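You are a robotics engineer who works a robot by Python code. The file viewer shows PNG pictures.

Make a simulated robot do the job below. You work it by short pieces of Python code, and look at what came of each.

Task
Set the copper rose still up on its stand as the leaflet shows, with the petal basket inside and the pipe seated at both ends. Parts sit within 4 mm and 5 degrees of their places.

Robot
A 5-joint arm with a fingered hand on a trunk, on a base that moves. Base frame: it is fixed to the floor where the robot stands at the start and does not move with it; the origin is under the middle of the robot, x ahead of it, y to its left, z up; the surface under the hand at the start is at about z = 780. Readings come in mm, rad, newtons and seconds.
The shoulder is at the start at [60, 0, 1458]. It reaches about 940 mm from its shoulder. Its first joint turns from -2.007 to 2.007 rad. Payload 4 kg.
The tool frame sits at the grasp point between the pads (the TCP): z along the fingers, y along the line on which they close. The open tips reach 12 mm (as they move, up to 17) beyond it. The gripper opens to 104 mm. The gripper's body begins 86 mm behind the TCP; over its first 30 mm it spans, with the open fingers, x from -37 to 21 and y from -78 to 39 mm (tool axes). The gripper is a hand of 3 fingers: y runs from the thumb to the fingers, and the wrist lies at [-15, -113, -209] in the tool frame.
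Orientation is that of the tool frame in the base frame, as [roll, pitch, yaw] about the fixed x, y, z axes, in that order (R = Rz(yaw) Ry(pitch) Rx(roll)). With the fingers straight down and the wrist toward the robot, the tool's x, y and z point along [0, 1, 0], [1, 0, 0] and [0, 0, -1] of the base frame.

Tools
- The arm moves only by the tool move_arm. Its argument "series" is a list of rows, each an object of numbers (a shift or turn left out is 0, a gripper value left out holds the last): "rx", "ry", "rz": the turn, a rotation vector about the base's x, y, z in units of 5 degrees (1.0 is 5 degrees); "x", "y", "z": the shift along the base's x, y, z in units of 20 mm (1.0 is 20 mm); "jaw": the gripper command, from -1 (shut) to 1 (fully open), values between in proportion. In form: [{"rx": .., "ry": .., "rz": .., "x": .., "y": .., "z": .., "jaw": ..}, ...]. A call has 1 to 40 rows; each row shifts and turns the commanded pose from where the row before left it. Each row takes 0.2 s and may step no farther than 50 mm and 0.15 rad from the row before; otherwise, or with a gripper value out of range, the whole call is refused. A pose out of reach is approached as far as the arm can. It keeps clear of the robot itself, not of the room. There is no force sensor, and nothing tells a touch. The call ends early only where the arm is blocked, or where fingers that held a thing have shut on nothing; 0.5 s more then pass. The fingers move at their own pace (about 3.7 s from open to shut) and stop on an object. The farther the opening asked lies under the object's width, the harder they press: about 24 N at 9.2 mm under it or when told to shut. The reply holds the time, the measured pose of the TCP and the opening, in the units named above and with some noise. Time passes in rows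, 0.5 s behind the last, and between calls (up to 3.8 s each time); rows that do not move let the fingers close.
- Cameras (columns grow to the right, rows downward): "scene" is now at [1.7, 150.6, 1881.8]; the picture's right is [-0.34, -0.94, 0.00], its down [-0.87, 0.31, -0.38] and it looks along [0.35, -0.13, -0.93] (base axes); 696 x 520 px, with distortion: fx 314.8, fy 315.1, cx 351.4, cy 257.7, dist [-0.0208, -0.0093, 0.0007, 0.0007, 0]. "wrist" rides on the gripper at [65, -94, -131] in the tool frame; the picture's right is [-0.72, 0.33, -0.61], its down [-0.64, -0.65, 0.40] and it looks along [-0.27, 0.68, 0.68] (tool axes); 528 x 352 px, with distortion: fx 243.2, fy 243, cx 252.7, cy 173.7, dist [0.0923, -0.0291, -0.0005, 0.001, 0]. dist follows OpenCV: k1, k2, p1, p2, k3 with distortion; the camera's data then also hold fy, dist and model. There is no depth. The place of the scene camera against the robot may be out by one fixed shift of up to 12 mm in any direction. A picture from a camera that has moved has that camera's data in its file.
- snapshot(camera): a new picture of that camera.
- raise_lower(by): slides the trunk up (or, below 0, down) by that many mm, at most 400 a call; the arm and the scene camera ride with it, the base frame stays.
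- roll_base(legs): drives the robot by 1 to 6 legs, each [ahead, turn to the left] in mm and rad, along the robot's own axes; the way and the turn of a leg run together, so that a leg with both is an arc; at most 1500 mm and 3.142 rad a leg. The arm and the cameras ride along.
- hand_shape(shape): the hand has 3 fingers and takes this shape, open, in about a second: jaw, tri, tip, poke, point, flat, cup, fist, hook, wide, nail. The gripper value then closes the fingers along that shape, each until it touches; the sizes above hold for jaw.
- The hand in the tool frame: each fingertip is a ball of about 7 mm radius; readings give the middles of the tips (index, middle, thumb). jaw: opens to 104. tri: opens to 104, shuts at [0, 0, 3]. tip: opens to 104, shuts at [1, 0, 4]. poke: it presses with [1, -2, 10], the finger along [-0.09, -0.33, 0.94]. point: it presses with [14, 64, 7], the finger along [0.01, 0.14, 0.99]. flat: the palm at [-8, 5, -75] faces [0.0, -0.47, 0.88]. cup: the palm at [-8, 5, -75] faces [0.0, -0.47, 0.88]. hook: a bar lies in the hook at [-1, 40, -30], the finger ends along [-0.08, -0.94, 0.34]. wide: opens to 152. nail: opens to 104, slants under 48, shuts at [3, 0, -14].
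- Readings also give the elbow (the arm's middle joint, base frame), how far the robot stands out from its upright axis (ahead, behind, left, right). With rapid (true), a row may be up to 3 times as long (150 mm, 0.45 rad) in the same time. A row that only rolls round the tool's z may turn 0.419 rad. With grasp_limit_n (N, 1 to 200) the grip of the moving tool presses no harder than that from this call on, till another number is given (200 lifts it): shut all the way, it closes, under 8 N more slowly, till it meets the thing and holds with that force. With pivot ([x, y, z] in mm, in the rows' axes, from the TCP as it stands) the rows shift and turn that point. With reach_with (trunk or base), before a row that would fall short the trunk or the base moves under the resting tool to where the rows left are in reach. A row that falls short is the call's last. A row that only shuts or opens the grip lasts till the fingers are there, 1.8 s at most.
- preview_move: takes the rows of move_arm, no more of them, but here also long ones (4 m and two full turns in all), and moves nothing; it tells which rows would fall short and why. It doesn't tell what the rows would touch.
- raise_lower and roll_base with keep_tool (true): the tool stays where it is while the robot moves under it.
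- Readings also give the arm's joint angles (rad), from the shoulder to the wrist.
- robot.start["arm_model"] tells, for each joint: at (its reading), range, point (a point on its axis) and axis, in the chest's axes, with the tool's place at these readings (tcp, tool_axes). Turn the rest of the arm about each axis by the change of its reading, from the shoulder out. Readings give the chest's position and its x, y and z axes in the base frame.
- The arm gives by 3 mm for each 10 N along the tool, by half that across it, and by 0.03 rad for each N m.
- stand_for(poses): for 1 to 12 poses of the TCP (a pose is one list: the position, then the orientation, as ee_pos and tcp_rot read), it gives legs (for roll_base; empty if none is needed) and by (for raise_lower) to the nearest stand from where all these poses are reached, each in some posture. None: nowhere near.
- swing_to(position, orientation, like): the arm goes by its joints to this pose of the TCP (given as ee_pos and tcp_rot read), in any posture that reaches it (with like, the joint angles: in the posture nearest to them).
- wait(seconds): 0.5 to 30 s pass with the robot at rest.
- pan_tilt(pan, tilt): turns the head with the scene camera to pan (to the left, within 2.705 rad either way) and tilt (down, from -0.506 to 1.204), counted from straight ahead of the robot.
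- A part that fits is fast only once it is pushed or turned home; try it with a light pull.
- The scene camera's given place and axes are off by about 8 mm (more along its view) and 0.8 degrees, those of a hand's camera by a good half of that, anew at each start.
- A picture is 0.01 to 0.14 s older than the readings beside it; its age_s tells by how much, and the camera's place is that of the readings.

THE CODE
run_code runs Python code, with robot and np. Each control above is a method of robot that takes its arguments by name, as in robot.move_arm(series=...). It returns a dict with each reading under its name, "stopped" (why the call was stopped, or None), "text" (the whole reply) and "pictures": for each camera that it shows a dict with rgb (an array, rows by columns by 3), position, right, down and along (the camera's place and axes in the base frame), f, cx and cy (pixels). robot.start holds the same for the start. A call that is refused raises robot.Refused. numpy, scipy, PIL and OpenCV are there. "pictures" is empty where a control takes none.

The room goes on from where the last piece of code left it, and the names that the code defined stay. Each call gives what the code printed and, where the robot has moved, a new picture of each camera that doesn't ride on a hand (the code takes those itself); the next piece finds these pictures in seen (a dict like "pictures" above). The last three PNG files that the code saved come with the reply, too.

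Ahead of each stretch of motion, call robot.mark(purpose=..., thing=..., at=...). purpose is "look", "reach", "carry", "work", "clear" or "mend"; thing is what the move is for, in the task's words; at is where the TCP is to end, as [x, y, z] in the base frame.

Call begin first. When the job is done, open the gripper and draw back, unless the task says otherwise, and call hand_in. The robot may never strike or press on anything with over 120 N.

Request:
begin()

```text
The code runs in /workdir/runs/start0.
t: 0.0
ee_pos: [296.9, -141.2, 1019.4]
tcp_rot: [3.141, -0.006, 0.975]
finger_gap: 103.5
shape: jaw
fingertips: [[6.2, 58.1, 3.1], [-10.8, 59.5, 3.8], [0.4, -58.8, 2.1]]
joint angles: [0.588, 1.213, 0.0, 2.531, 0.0, -1.248, 0.009]
elbow: [334.1, -184.2, 1541.9]
trunk travel left (down, up): [-971.0, 19.0]
robot x, y, heading: [-3.8, -0.9, -0.002]
stands out: [419.0, 286.0, 326.0, 326.0]
chest position: [-0.7, -0.0, 1457.9]
chest axes: [[1.0, 0.0, 0.0], [0.0, 1.0, 0.0], [0.0, 0.0, 1.0]]
head pan, tilt: [-0.346, 1.185]
at 0 s; pictures: scene
```

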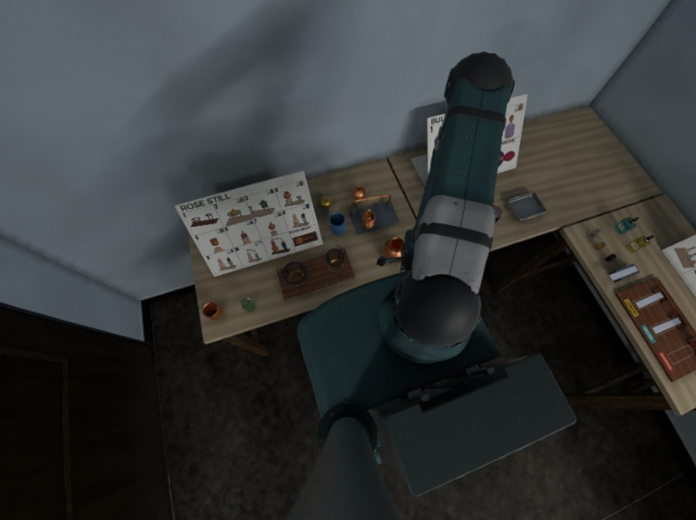

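```python
from PIL import Image
import cv2, json
print({k:v for k,v in robot.start.items() if k not in('pictures','text')})
r=robot.snapshot(camera='scene'); p=r['pictures']['scene']
print({k:v for k,v in p.items() if k!='rgb'})
S0=p
def crop(p,box,s,name):
    im=Image.fromarray(p['rgb']).crop(box); im=im.resize((int(im.width*s),int(im.height*s)),Image.BICUBIC); im.save(name)
crop(p,(165,150,435,350),5,'a.png')
crop(p,(170,165,330,285),8,'b.png')
r=robot.snapshot(camera='wrist'); W0=r['pictures']['wrist']
print({k:v for k,v in W0.items() if k!='rgb'})
crop(W0,(0,0,528,352),2.5,'c.png')
```

```text
{'stopped': None, 't': 0.0, 'ee_pos': [296.9, -141.2, 1019.4], 'tcp_rot': [3.141, -0.006, 0.975], 'finger_gap': 103.5, 'shape': 'jaw', 'fingertips': [[6.2, 58.1, 3.1], [-10.8, 59.5, 3.8], [0.4, -58.8, 2.1]], 'joint angles': [0.588, 1.213, 0.0, 2.531, 0.0, -1.248, 0.009], 'elbow': [334.1, -184.2, 1541.9], 'trunk travel left (down, up)': [-971.0, 19.0], 'robot x, y, heading': [-3.8, -0.9, -0.002], 'stands out': [419.0, 286.0, 326.0, 326.0], 'chest position': [-0.7, -0.0, 1457.9], 'chest axes': [[1.0, 0.0, 0.0], [0.0, 1.0, 0.0], [0.0, 0.0, 1.0]], 'head pan, tilt': [-0.346, 1.185], 'arm_model': {'at': [0.58905, 1.21283, 0.0, 2.53038, 0.0, -1.24739, 0.00925], 'range': [[-1.95477, 1.95477], [-0.31416, 2.70526], [0.0, 0.0], [0.03491, 2.56563], [0.0, 0.0], [-2.00713, 2.00713], [-3.00197, 3.00197]], 'point': [[60.0, 0.0, -99.9], [60.0, 0.0, 0.1], [139.2, -53.0, 35.7], [335.1, -183.9, 84.0], [307.4, -165.3, -30.7], [193.9, -89.5, -229.5], [228.9, -112.9, -285.5]], 'axis': [[0.0, 0.0, -1.0], [0.5555, 0.8315, 0.0], [0.0, 0.0, 0.0], [0.5555, 0.8315, 0.0], [0.0, 0.0, 0.0], [0.5555, 0.8315, 0.0], [0.5004, -0.3343, -0.7987]], 'slides': [False, False, False, False, False, False, False], 'tcp':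 [296.9, -139.7, -438.7], 'tool_axes': [[0.5616, 0.8274, 0.0055], [0.8274, -0.5616, -0.0001], [0.003, 0.0046, -1.0]]}}
{'position': array([1.7000e+00, 1.5060e+02, 1.8818e+03]), 'right': array([-0.3391, -0.9407,  0.    ]), 'down': array([-0.8714,  0.3141, -0.3768]), 'along': array([ 0.3545, -0.1278, -0.9263]), 'f': 314.8, 'cx': 351.4, 'cy': 257.7, 'fy': 315.1, 'dist': array([-0.0208, -0.0093,  0.0007,  0.0007,  0.    ]), 'model': 'radial', 'age_s': 0.047}
{'position': array([ 255.7,  -33.4, 1153.2]), 'right': array([-0.1363, -0.7807,  0.6098]), 'down': array([-0.8987, -0.1616, -0.4077]), 'along': array([ 0.4169, -0.6036, -0.6796]), 'f': 243.2, 'cx': 252.7, 'cy': 173.7, 'fy': 243.0, 'dist': array([ 0.0923, -0.0291, -0.0005,  0.001 ,  0.    ]), 'model': 'radial', 'age_s': 0.029}
at 0 s; pictures: a.png, b.png, c.png
```

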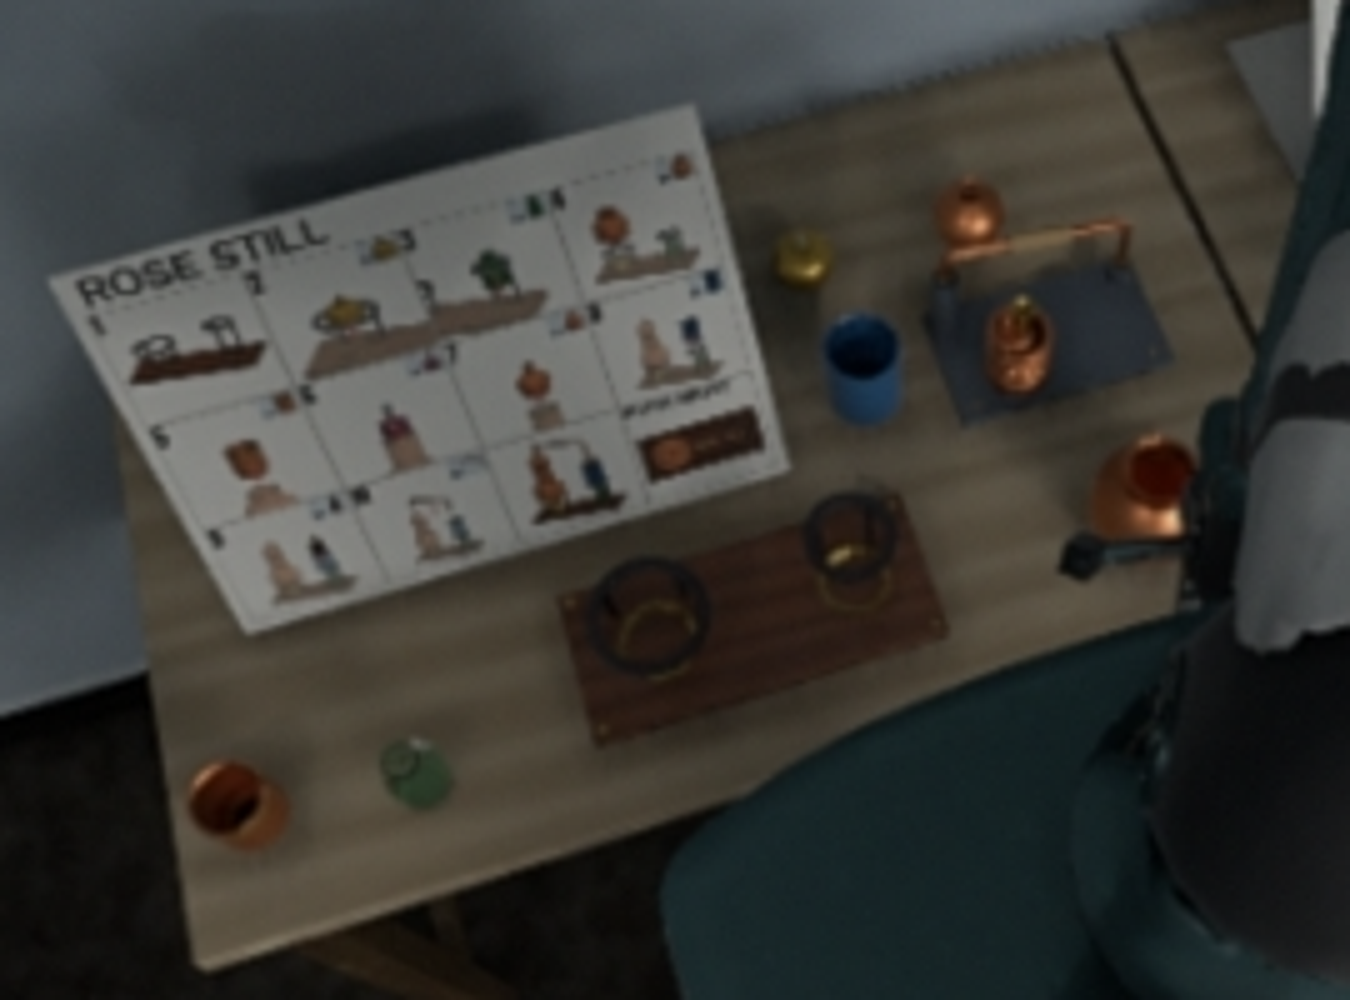

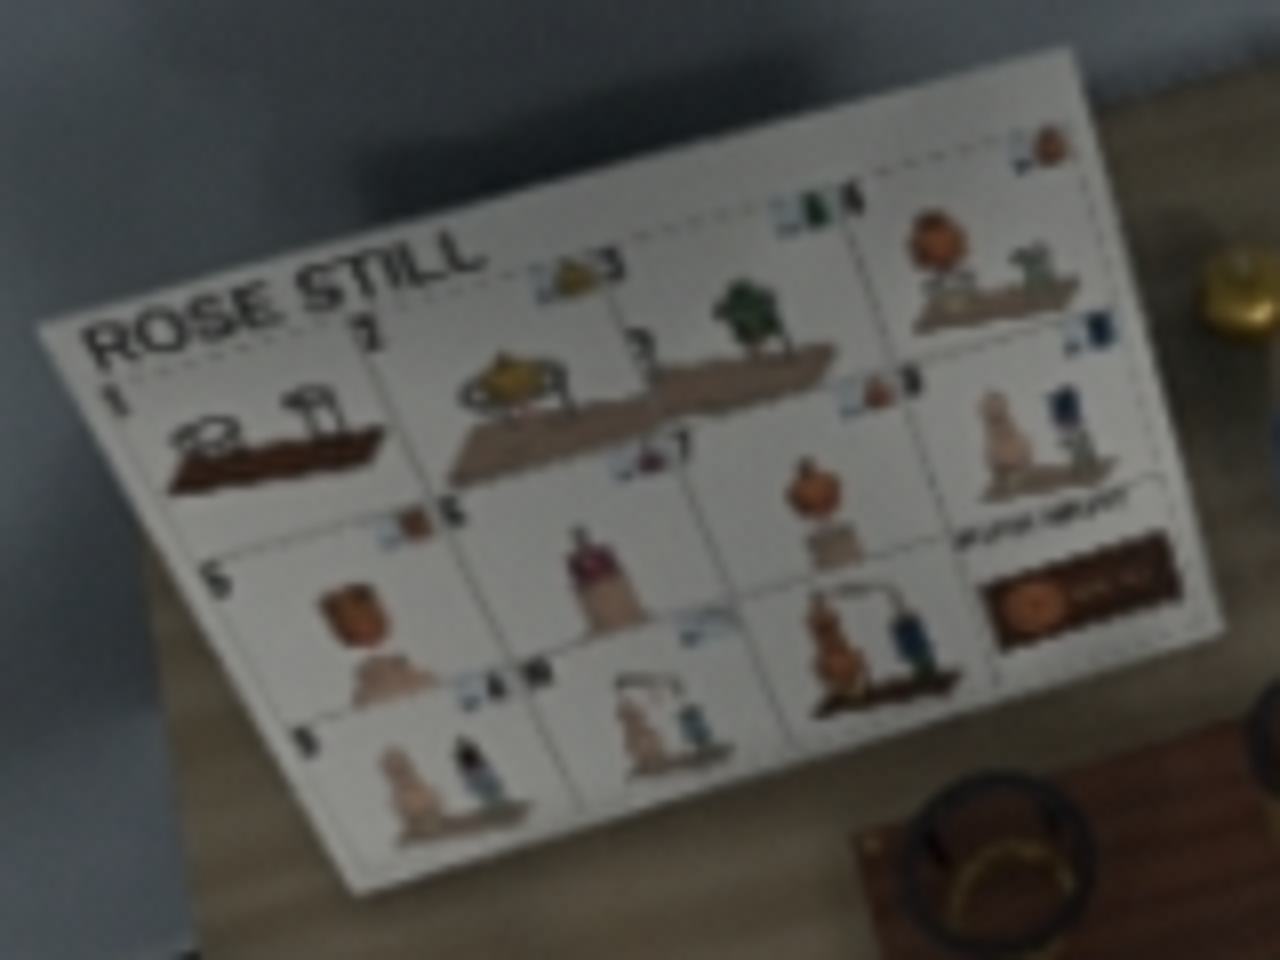

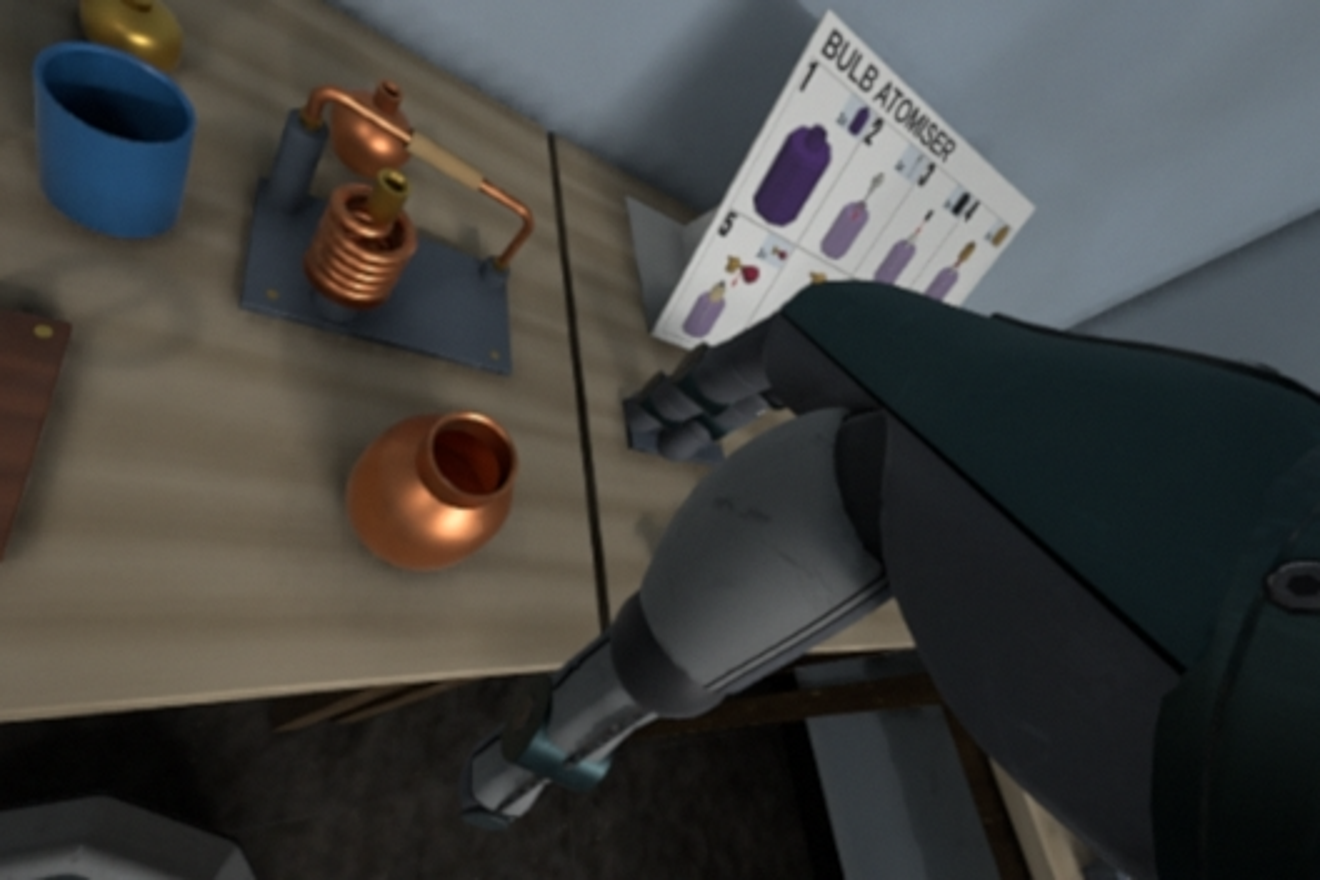

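```python
from scipy.spatial.transform import Rotation as Rot
from scipy.optimize import least_squares
def snap(cam,n=6):
    acc=None
    for i in range(n):
        r=robot.snapshot(camera=cam); p=r['pictures'][cam]
        acc=p['rgb'].astype(float) if acc is None else acc+p['rgb']
    q=dict(p); q['rgb']=np.clip(acc/n+.5,0,255).astype(np.uint8); q['fl']=acc/n; q['rd']={k:v for k,v in r.items() if k not in('pictures','text')}
    return q
def K(p): return np.array([[p['f'],0,p['cx']],[0,p['fy'],p['cy']],[0,0,1]])
def Rc(p): return np.array([p['right'],p['down'],p['along']]).T
def ray(p,uv):
    u=cv2.undistortPointsIter(np.array(uv,float).reshape(-1,1,2),K(p),np.array(p['dist']),None,None,(3,50,1e-9)).reshape(-1,2)
    d=np.c_[u,np.ones(len(u))]@Rc(p).T
    d/=np.linalg.norm(d,axis=1)[:,None]
    return d[0] if np.ndim(uv)==1 else d
def onz(p,uv,z):
    d=ray(p,uv); return p['position']+d*((z-p['position'][2])/d[...,2])[...,None]
def proj(p,X):
    X=np.array(X,float); c=(X.reshape(-1,3)-p['position'])@Rc(p)
    x=c[:,0]/c[:,2]; y=c[:,1]/c[:,2]; k1,k2,p1,p2,k3=p['dist']; r2=x*x+y*y
    f=1+k1*r2+k2*r2*r2+k3*r2**3
    xd=x*f+2*p1*x*y+p2*(r2+2*x*x); yd=y*f+p1*(r2+2*y*y)+2*p2*x*y
    o=np.c_[p['f']*xd+p['cx'],p['fy']*yd+p['cy']]
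    return o[0] if X.ndim==1 else o
def tri(obs):
    A=np.zeros((3,3));b=np.zeros(3)
    for p,uv in obs:
        d=ray(p,uv); M=np.eye(3)-np.outer(d,d); A+=M; b+=M@p['position']
    X=np.linalg.solve(A,b)
    return X,[np.round(proj(p,X)-uv,1) for p,uv in obs]
def view(p,box,s,name=None,g=0.7,curves=(),grid=10):
    x0,y0,x1,y1=box
    a=(255*(np.clip(p.get('fl',p['rgb']),0,255)/255.)**g).astype(np.float32)
    M=np.array([[s,0,-x0*s],[0,s,-y0*s]],float)
    im=cv2.warpAffine(a,M,(int((x1-x0)*s),int((y1-y0)*s)),flags=cv2.INTER_CUBIC)
    im=np.clip(im,0,255).astype(np.uint8).copy()
    if grid:
        for x in range(int(np.ceil(x0/grid))*grid,int(x1),grid):
            X=int((x-x0)*s); cv2.line(im,(X,0),(X,8),(255,255,0),1); cv2.putText(im,str(x),(X-12,20),0,0.38,(255,255,0),1)
        for y in range(int(np.ceil(y0/grid))*grid,int(y1),grid):
            Y=int((y-y0)*s); cv2.line(im,(0,Y),(8,Y),(255,255,0),1); cv2.putText(im,str(y),(10,Y+4),0,0.38,(255,255,0),1)
    cols=[(0,255,0),(255,0,255),(0,255,255),(255,255,0),(255,60,60)]
    for i,c in enumerate(curves):
        uv=(proj(p,np.array(c).reshape(-1,3))-[x0,y0])*s
        for q in uv:
            if np.all(np.abs(q)<1e4): cv2.circle(im,(int(round(q[0])),int(round(q[1]))),1,cols[i%5],-1)
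    if name: Image.fromarray(im).save(name)
    return im
S0=snap('scene',10); W0=snap('wrist',10)
print(S0['rd'])
view(S0,(400,80,696,330),4.5,'a.png',grid=20)
view(S0,(300,175,420,280),10,'b.png')
view(W0,(0,0,330,250),4,'c.png',grid=20)
for n,uv in dict(col=(215,312),flask=(249,306),burner=(326,203),blue=(338,227),head=(359,196),pot=(393,251),A=(277,270),B=(285,299),C=(354,277),D=(344,248),pur=(497,213),tc=(206,344),l1=(214,277),l2=(323,244)).items(): print(n,onz(S0,uv,780).round())
```

```text
{'stopped': None, 'taken': ''}
col [392. 525. 780.]
flask [373. 405. 780.]
burner [684.  14. 780.]
blue [564.   4. 780.]
head [ 670. -124.  780.]
pot [ 396. -160.  780.]
A [471. 276. 780.]
B [354. 277. 780.]
C [348.  16. 780.]
D [471.  12. 780.]
pur [ 407. -619.  780.]
tc [293. 575. 780.]
l1 [524. 504. 780.]
l2 [514.  82. 780.]
at 0 s; pictures: a.png, b.png, c.png
```

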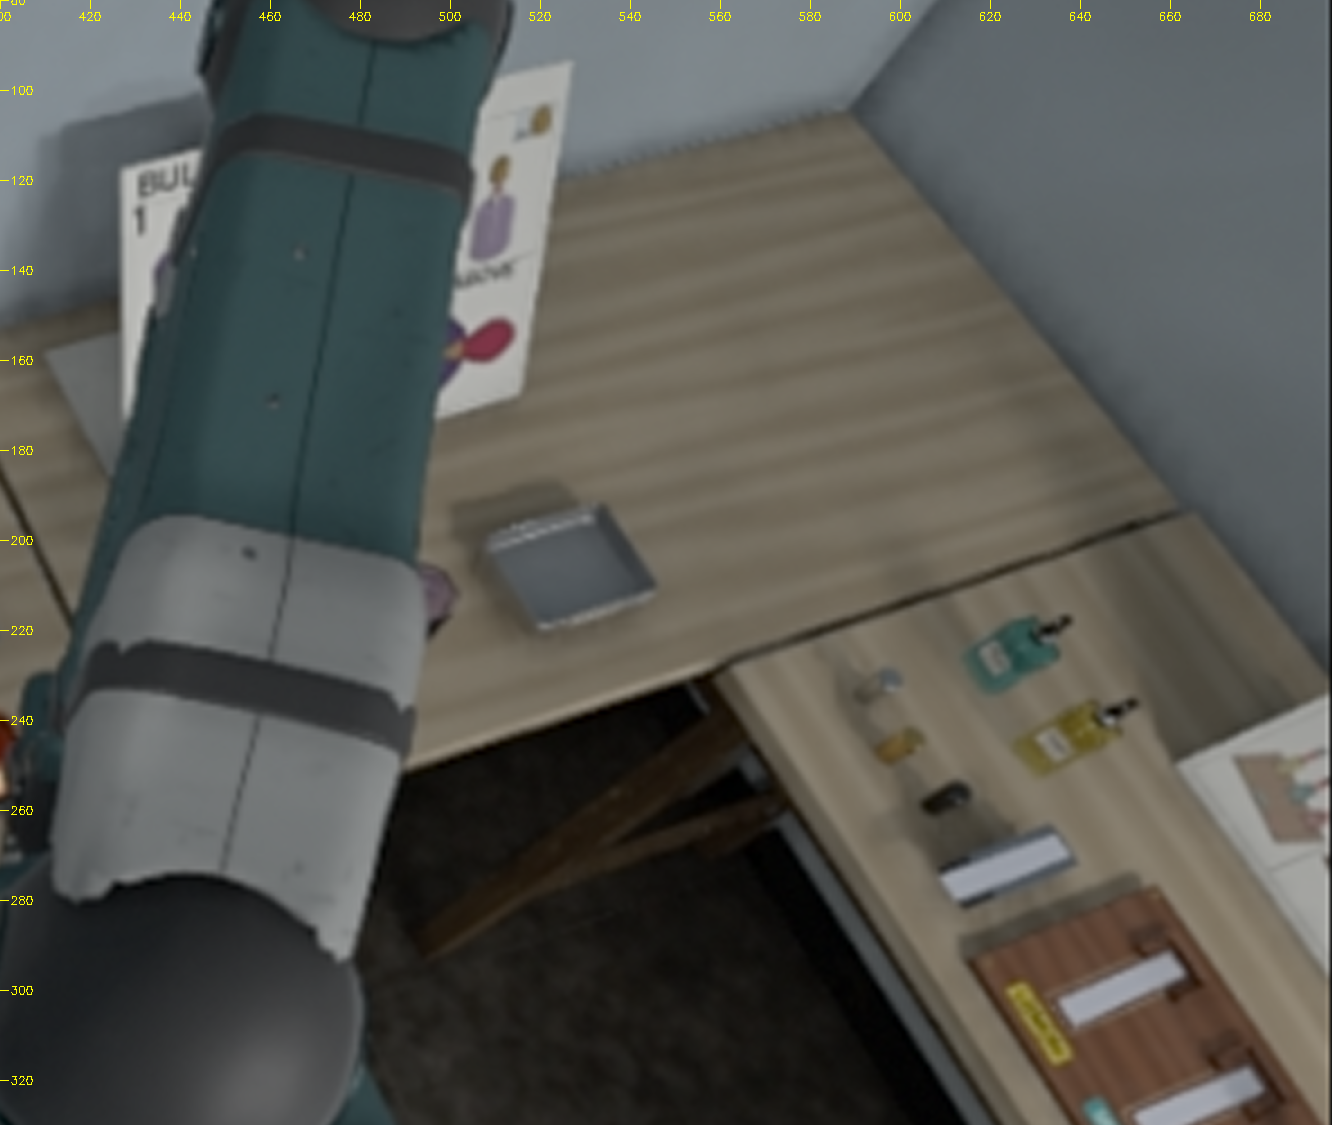

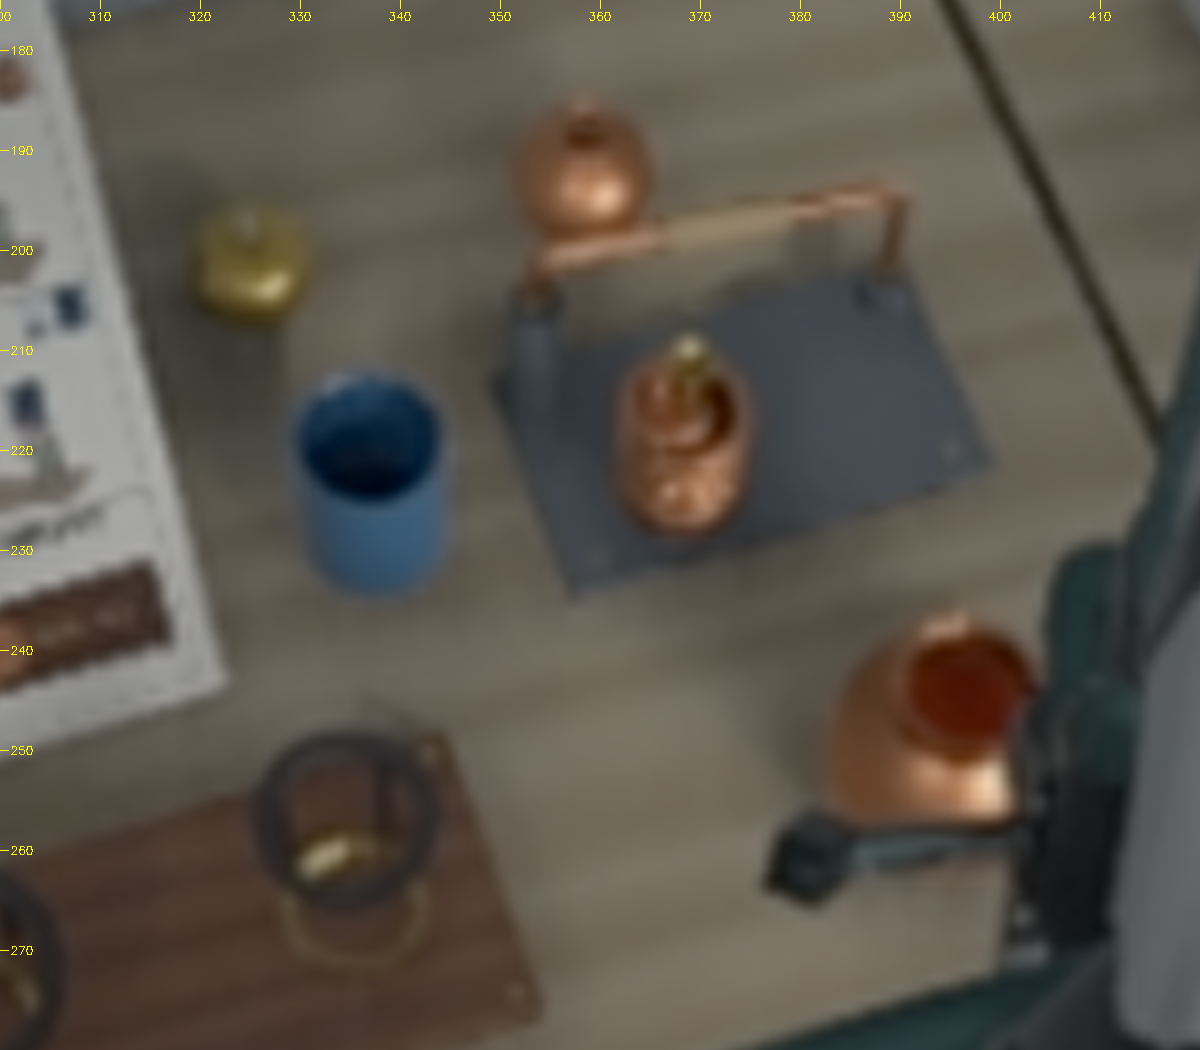

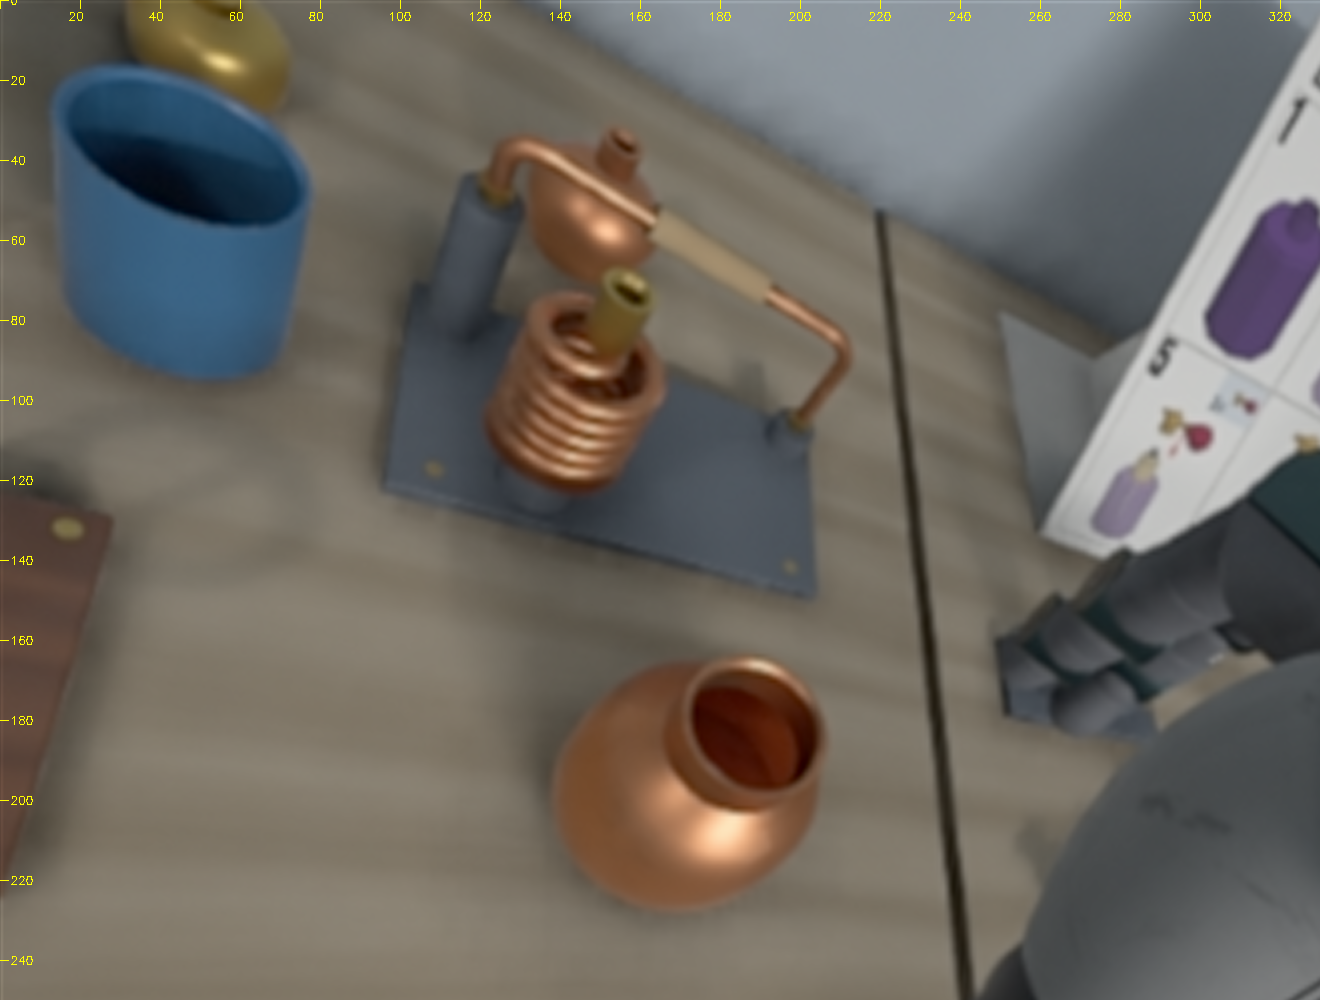

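```python
AM=robot.start['arm_model']
def fk(q,chest=np.array([0,0,1457.9])):
    R=np.eye(3); t=np.zeros(3)
    for i in range(7):
        ax=np.array(AM['axis'][i]); 
        if np.linalg.norm(ax)==0: continue
        Ri=Rot.from_rotvec(ax/np.linalg.norm(ax)*(q[i]-AM['at'][i])).as_matrix(); pt=np.array(AM['point'][i])
        t=t+R@(pt-Ri@pt); R=R@Ri
    return R@np.array(AM['tcp'])+t+chest, R@np.array(AM['tool_axes']).T
print(fk(robot.start['joint angles']))
q=list(AM['at']); q[0]=0; q[6]=0; print(fk(q))
ps=[robot.snapshot(camera='wrist')['pictures']['wrist'] for i in range(5)]
for p in ps: print(p['position'],p['along'],p['age_s'])
print(robot.snapshot(camera='wrist')['text'])
import inspect
print([m for m in dir(robot) if not m.startswith('_')])
view(S0,(190,235,365,345),7,'a.png')
```

```text
(array([ 296.81360107, -139.3064614 , 1019.25526194]), array([[ 5.60566841e-01,  8.28101130e-01,  2.76104424e-03],
       [ 8.28101312e-01, -5.60565581e-01,  4.57838849e-03],
       [ 5.34827515e-03, -2.78902931e-04, -1.00000079e+00]]))
(array([ 334.47508588,   15.13293048, 1019.11468378]), array([[-1.14497355e-04,  9.99992655e-01, -8.07847262e-05],
       [ 1.00000778e+00,  1.13940345e-04, -7.55166708e-05],
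       [-6.63470083e-05, -7.96315369e-05, -1.00001507e+00]]))
[ 255.7  -33.4 1153.2] [ 0.4169 -0.6036 -0.6796] 0.029
[ 255.7  -33.4 1153.2] [ 0.4169 -0.6036 -0.6796] 0.029
[ 255.7  -33.4 1153.2] [ 0.4169 -0.6036 -0.6796] 0.029
[ 255.7  -33.4 1153.2] [ 0.4169 -0.6036 -0.6796] 0.029
[ 255.7  -33.4 1153.2] [ 0.4169 -0.6036 -0.6796] 0.029
taken
['Refused', 'start']
at 0 s; pictures: a.png
```

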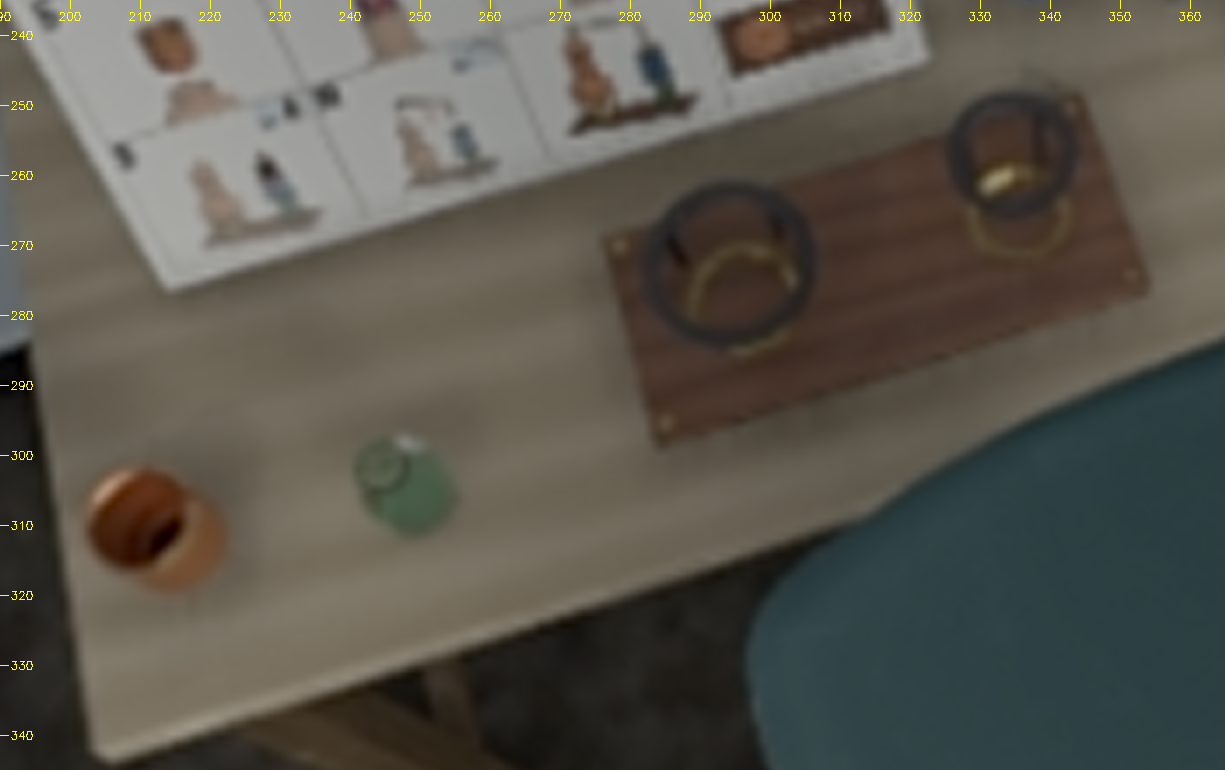

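```python
R0=np.array([[0,1,0],[1,0,0],[0,0,-1.]]); AX=np.array([0.6018,0,-0.7987]); AX/=np.linalg.norm(AX)
SH=np.array([59.5,0.])
WR=np.array([-15.1,-113.3,-209.2])
def Rz(a): return Rot.from_rotvec([0,0,a]).as_matrix()
def ori(p,tilt=0.,roll=0.):
    # tilt>0: fingers lean outward (away from the robot)
    Rl=Rot.from_rotvec([0,-tilt,0]).as_matrix()@Rot.from_rotvec(AX*roll).as_matrix()@R0
    lat=-(Rl@WR)[1]; d=np.array(p[:2])-SH
    az=np.arctan2(d[1],d[0])-np.arcsin(lat/np.linalg.norm(d))
    return Rz(az)@Rl
def Rm(r): return Rot.from_euler('xyz',r['tcp_rot']).as_matrix()
class St: pass
C=St(); C.p=np.array([296.9,-139.9,1019.3]); C.tilt=0.; C.roll=0.00925; C.R=ori(C.p,0,C.roll); C.last=robot.start; C.jaw=1.
LOG=[]
def plan(wps,step=30.,tilt=None,roll=None,jaw=None,blend=25.,ease=True):
    P=[C.p]+[np.array(w,float) for w in wps]
    pts=[P[0]]
    for i in range(1,len(P)-1):
        a,b,c=P[i-1],P[i],P[i+1]; l1=np.linalg.norm(b-a); l2=np.linalg.norm(c-b); d=min(blend,l1/2,l2/2)
        s=b+(a-b)/l1*d; e=b+(c-b)/l2*d
        for t in np.linspace(0,1,12): pts.append((1-t)**2*s+2*t*(1-t)*b+t*t*e)
    pts.append(P[-1]); pts=np.array(pts); L=np.r_[0,np.cumsum(np.linalg.norm(np.diff(pts,axis=0),axis=1)+1e-9)]
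    t1=C.tilt if tilt is None else tilt; r1=C.roll if roll is None else roll
    n=max(1,int(np.ceil(L[-1]/step*(1.25 if ease else 1))))
    while True:
        u=np.linspace(0,1,n+1)[1:]
        if ease: u=0.5*u+0.5*(3*u*u-2*u**3)
        rows=[];p0=C.p;Ra=C.R;ok=True;states=[]
        for x in u:
            p=np.array([np.interp(x*L[-1],L,pts[:,k]) for k in range(3)]); tt=C.tilt+(t1-C.tilt)*x; rr=C.roll+(r1-C.roll)*x; R=ori(p,tt,rr)
            rv=Rot.from_matrix(R@Ra.T).as_rotvec(); d=p-p0
            if np.linalg.norm(rv)>0.13 or np.linalg.norm(d)>48: ok=False
            row=dict(zip(('x','y','z','rx','ry','rz'),[float(v) for v in np.r_[d/20,rv/np.radians(5)]]))
            if jaw is not None: row['jaw']=float(jaw)
            rows.append(row); states.append((p,tt,rr,R)); p0=p;Ra=R
        if ok: return rows,states
        n+=1
def rep(r):
    C.last=r; LOG.append((C.p.copy(),C.R.copy(),{k:v for k,v in r.items() if k!='pictures'}))
    f,Rf=fk(r['joint angles'],np.array(r['chest position']))
    print('t',r['t'],'stop',r['stopped'],'cmd',C.p.round(1),'ee',r['ee_pos'],'fk',f.round(1),'gap',r['finger_gap'],'dR',np.degrees(Rot.from_matrix(Rm(r)@C.R.T).as_rotvec()).round(2),'q',r['joint angles'],'chest',r['chest position'])
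def go(wps,lim=None,**k):
    if np.ndim(wps)==1: wps=[wps]
    rows,st=plan(wps,**k); kw={} if lim is None else dict(grasp_limit_n=lim)
    r=robot.move_arm(series=rows,**kw)
    C.p,C.tilt,C.roll,C.R=st[-1]
    if k.get('jaw') is not None: C.jaw=k['jaw']
    rep(r)
    if r['stopped']: print(r['text']); raise RuntimeError('stopped')
    return r
def J(mm): return float(np.clip(mm/52.-1,-1,1))
PIC={}
def shot(name,cam='wrist',n=6):
    p=snap(cam,n); p['cmd']=(C.p.copy(),C.R.copy()); p['rd']={k:v for k,v in C.last.items() if k!='pictures'}; PIC[name]=p; return p
W0['cmd']=(C.p.copy(),C.R.copy()); W0['rd']={k:v for k,v in robot.start.items() if k!='pictures'}; PIC['W0']=W0; PIC['S0']=S0
rows,st=plan([[410,100,1020]],roll=0.)
print(len(rows),robot.preview_move(series=rows)['text'])
robot.mark(purpose='look',thing='leaflet and stand',at=[410,100,1020])
r=go([410,100,1020],roll=0.,step=35)
print(r['text'], r['pictures'].keys())
W1=shot('W1'); S1=shot('S1','scene')
view(W1,(0,0,528,352),2.7,'a.png',grid=20)
view(S1,(300,100,580,300),5,'b.png',grid=20)
```

```text
12 every row is in reach
fingertips at the last pose, as now bent (base frame): [[465.0, 120.0, 1017.0], [470.0, 104.0, 1016.0], [353.0, 87.0, 1018.0]]
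t 2.7 stop None cmd [ 410.  100. 1020.] ee [409.8, 99.1, 1020.5] fk [ 408.5   99.8 1019.7] gap 103.7 dR [-0.23 -0.02  0.1 ] q [-0.237, 1.1, 0.0, 2.344, 0.0, -0.948, -0.002] chest [-0.6, -0.0, 1457.9]
t: 2.7
ee_pos: [409.8, 99.1, 1020.5]
tcp_rot: [-3.141, 0.004, 1.809]
finger_gap: 103.7
shape: jaw
fingertips: [[6.2, 58.1, 3.1], [-10.8, 59.5, 3.8], [0.4, -58.8, 2.1]]
joint angles: [-0.237, 1.1, 0.0, 2.344, 0.0, -0.948, -0.002]
elbow: [372.1, 73.4, 1579.9]
joints allow a turn about the tool's z of: [0.0, 0.0]
trunk travel left (down, up): [-971.0, 19.0]
robot x, y, heading: [-3.8, -0.9, -0.002]
stands out: [488.0, 286.0, 326.0, 326.0]
chest position: [-0.6, -0.0, 1457.9]
chest axes: [[1.0, 0.0, 0.0], [0.0, 1.0, 0.0], [0.0, 0.0, 1.0]]
head pan, tilt: [-0.346, 1.185] dict_keys([])
at 3 s; pictures: scene, a.png, b.png
```

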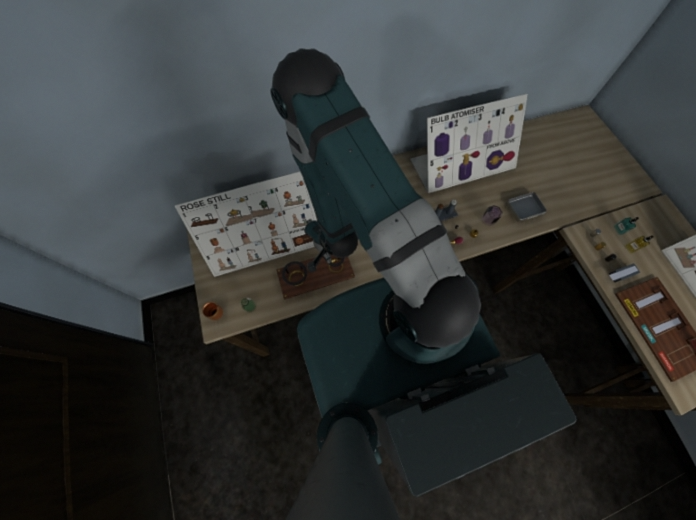

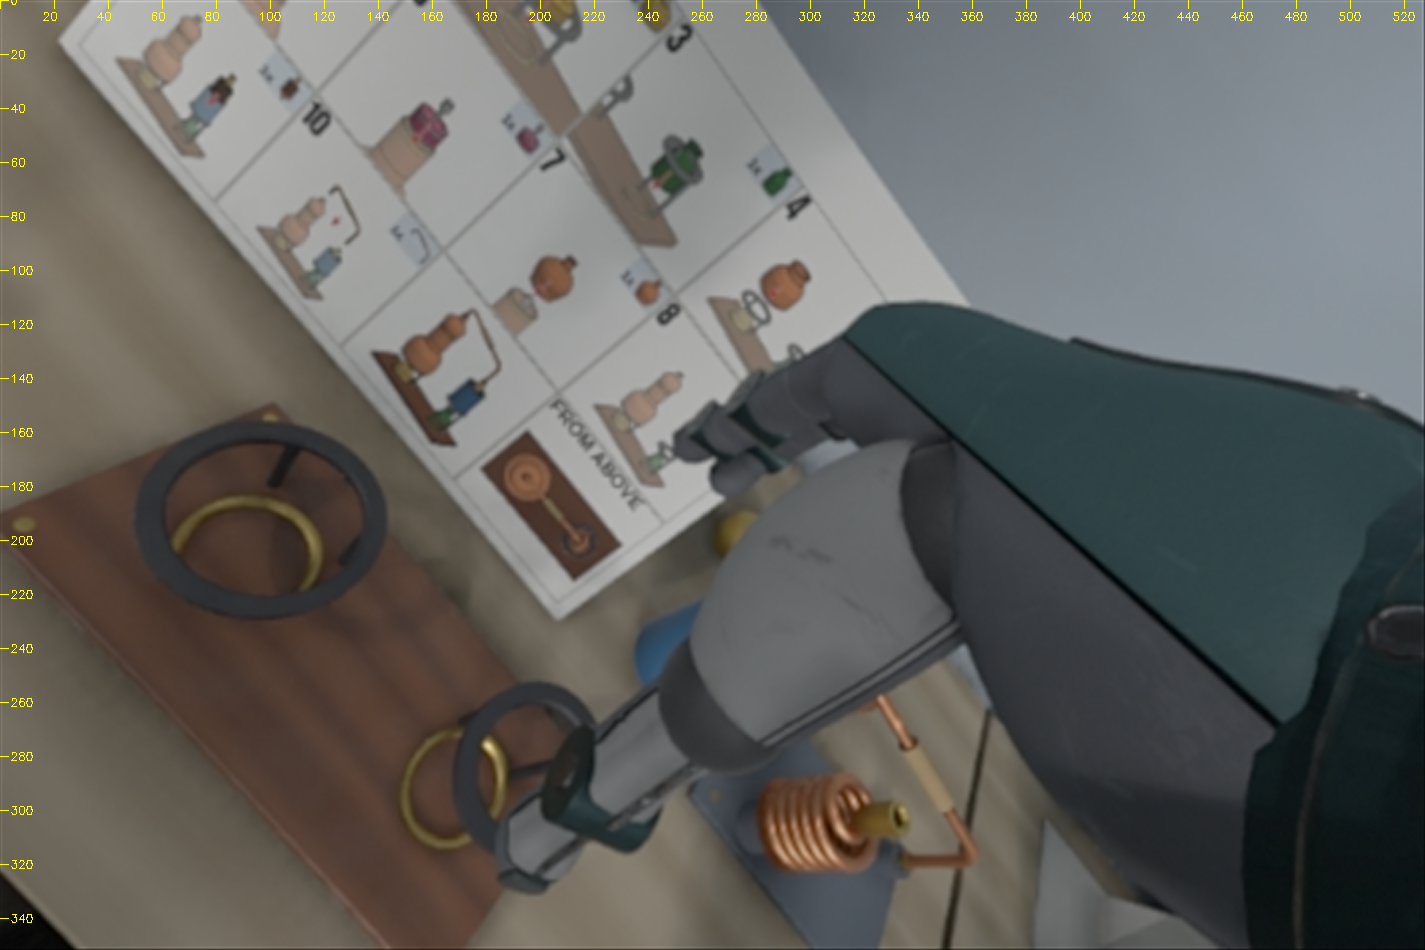

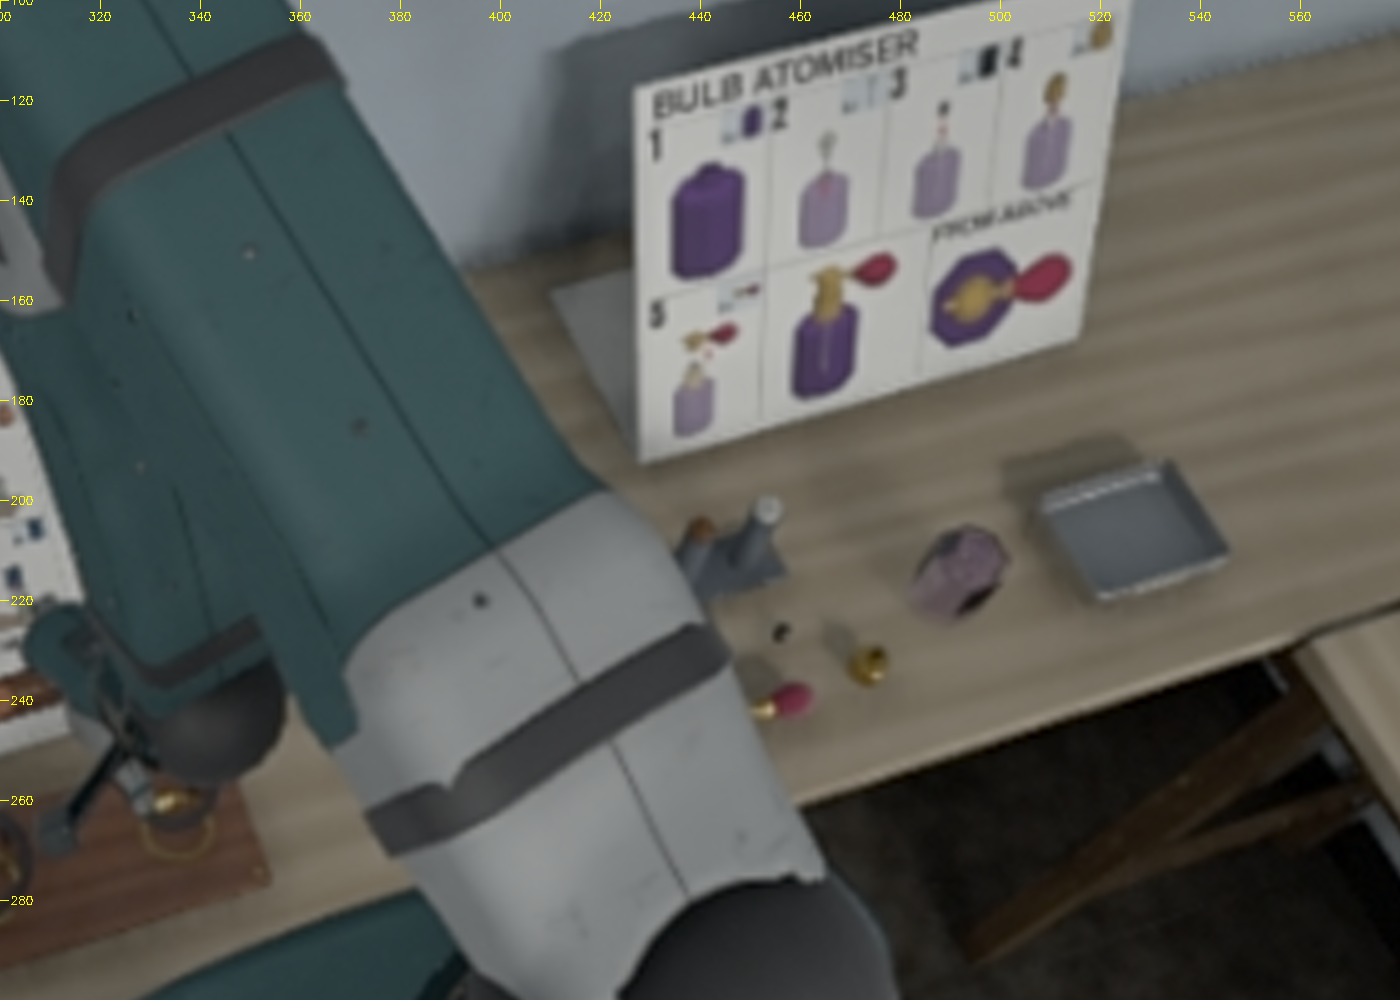

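```python
bl,e=tri([(S0,(214,276.8)),(W1,(21.5,15))]); print(bl,e)
br,e=tri([(S0,(323,243.6)),(W1,(206.3,229.5))]); print(br,e)
for z in (950,1000,1030,1060,1090): 
    a=onz(S0,(304,170.8),z); b=onz(S0,(175,205.2),z); print(z,a.round(),b.round(),np.linalg.norm(a-b).round(), proj(W1,a*.8+b*.2).round(),proj(W1,a*.6+b*.4).round())
view(W1,(0,140,240,352),5.5,'a.png')
im=view(W1,(20,0,320,240),5,None,grid=0)
Image.fromarray(im).rotate(48,Image.BICUBIC,expand=False).save('b.png')
view(S0,(140,130,360,260),6,'c.png',g=.5)
```

```text
[533.60597692 507.74300611 766.35141293] [array([-0.1, -0.7]), array([-2. ,  0.3])]
[484.53386304  85.95826539 846.8899898 ] [array([-0.1, -0. ]), array([-0. ,  0.2])]
950 [735.  68. 950.] [750. 530. 950.] 462.0 [293.  96.] [263.  53.]
1000 [ 695.   73. 1000.] [ 710.  510. 1000.] 437.0 [308.  82.] [275.  34.]
1030 [ 672.   75. 1030.] [ 686.  498. 1030.] 423.0 [319.  72.] [284.  20.]
1060 [ 648.   78. 1060.] [ 662.  486. 1060.] 408.0 [333.  58.] [295.   2.]
1090 [ 625.   81. 1090.] [ 638.  473. 1090.] 393.0 [351.  41.] [309. -22.]
at 3 s; pictures: a.png, b.png, c.png
```

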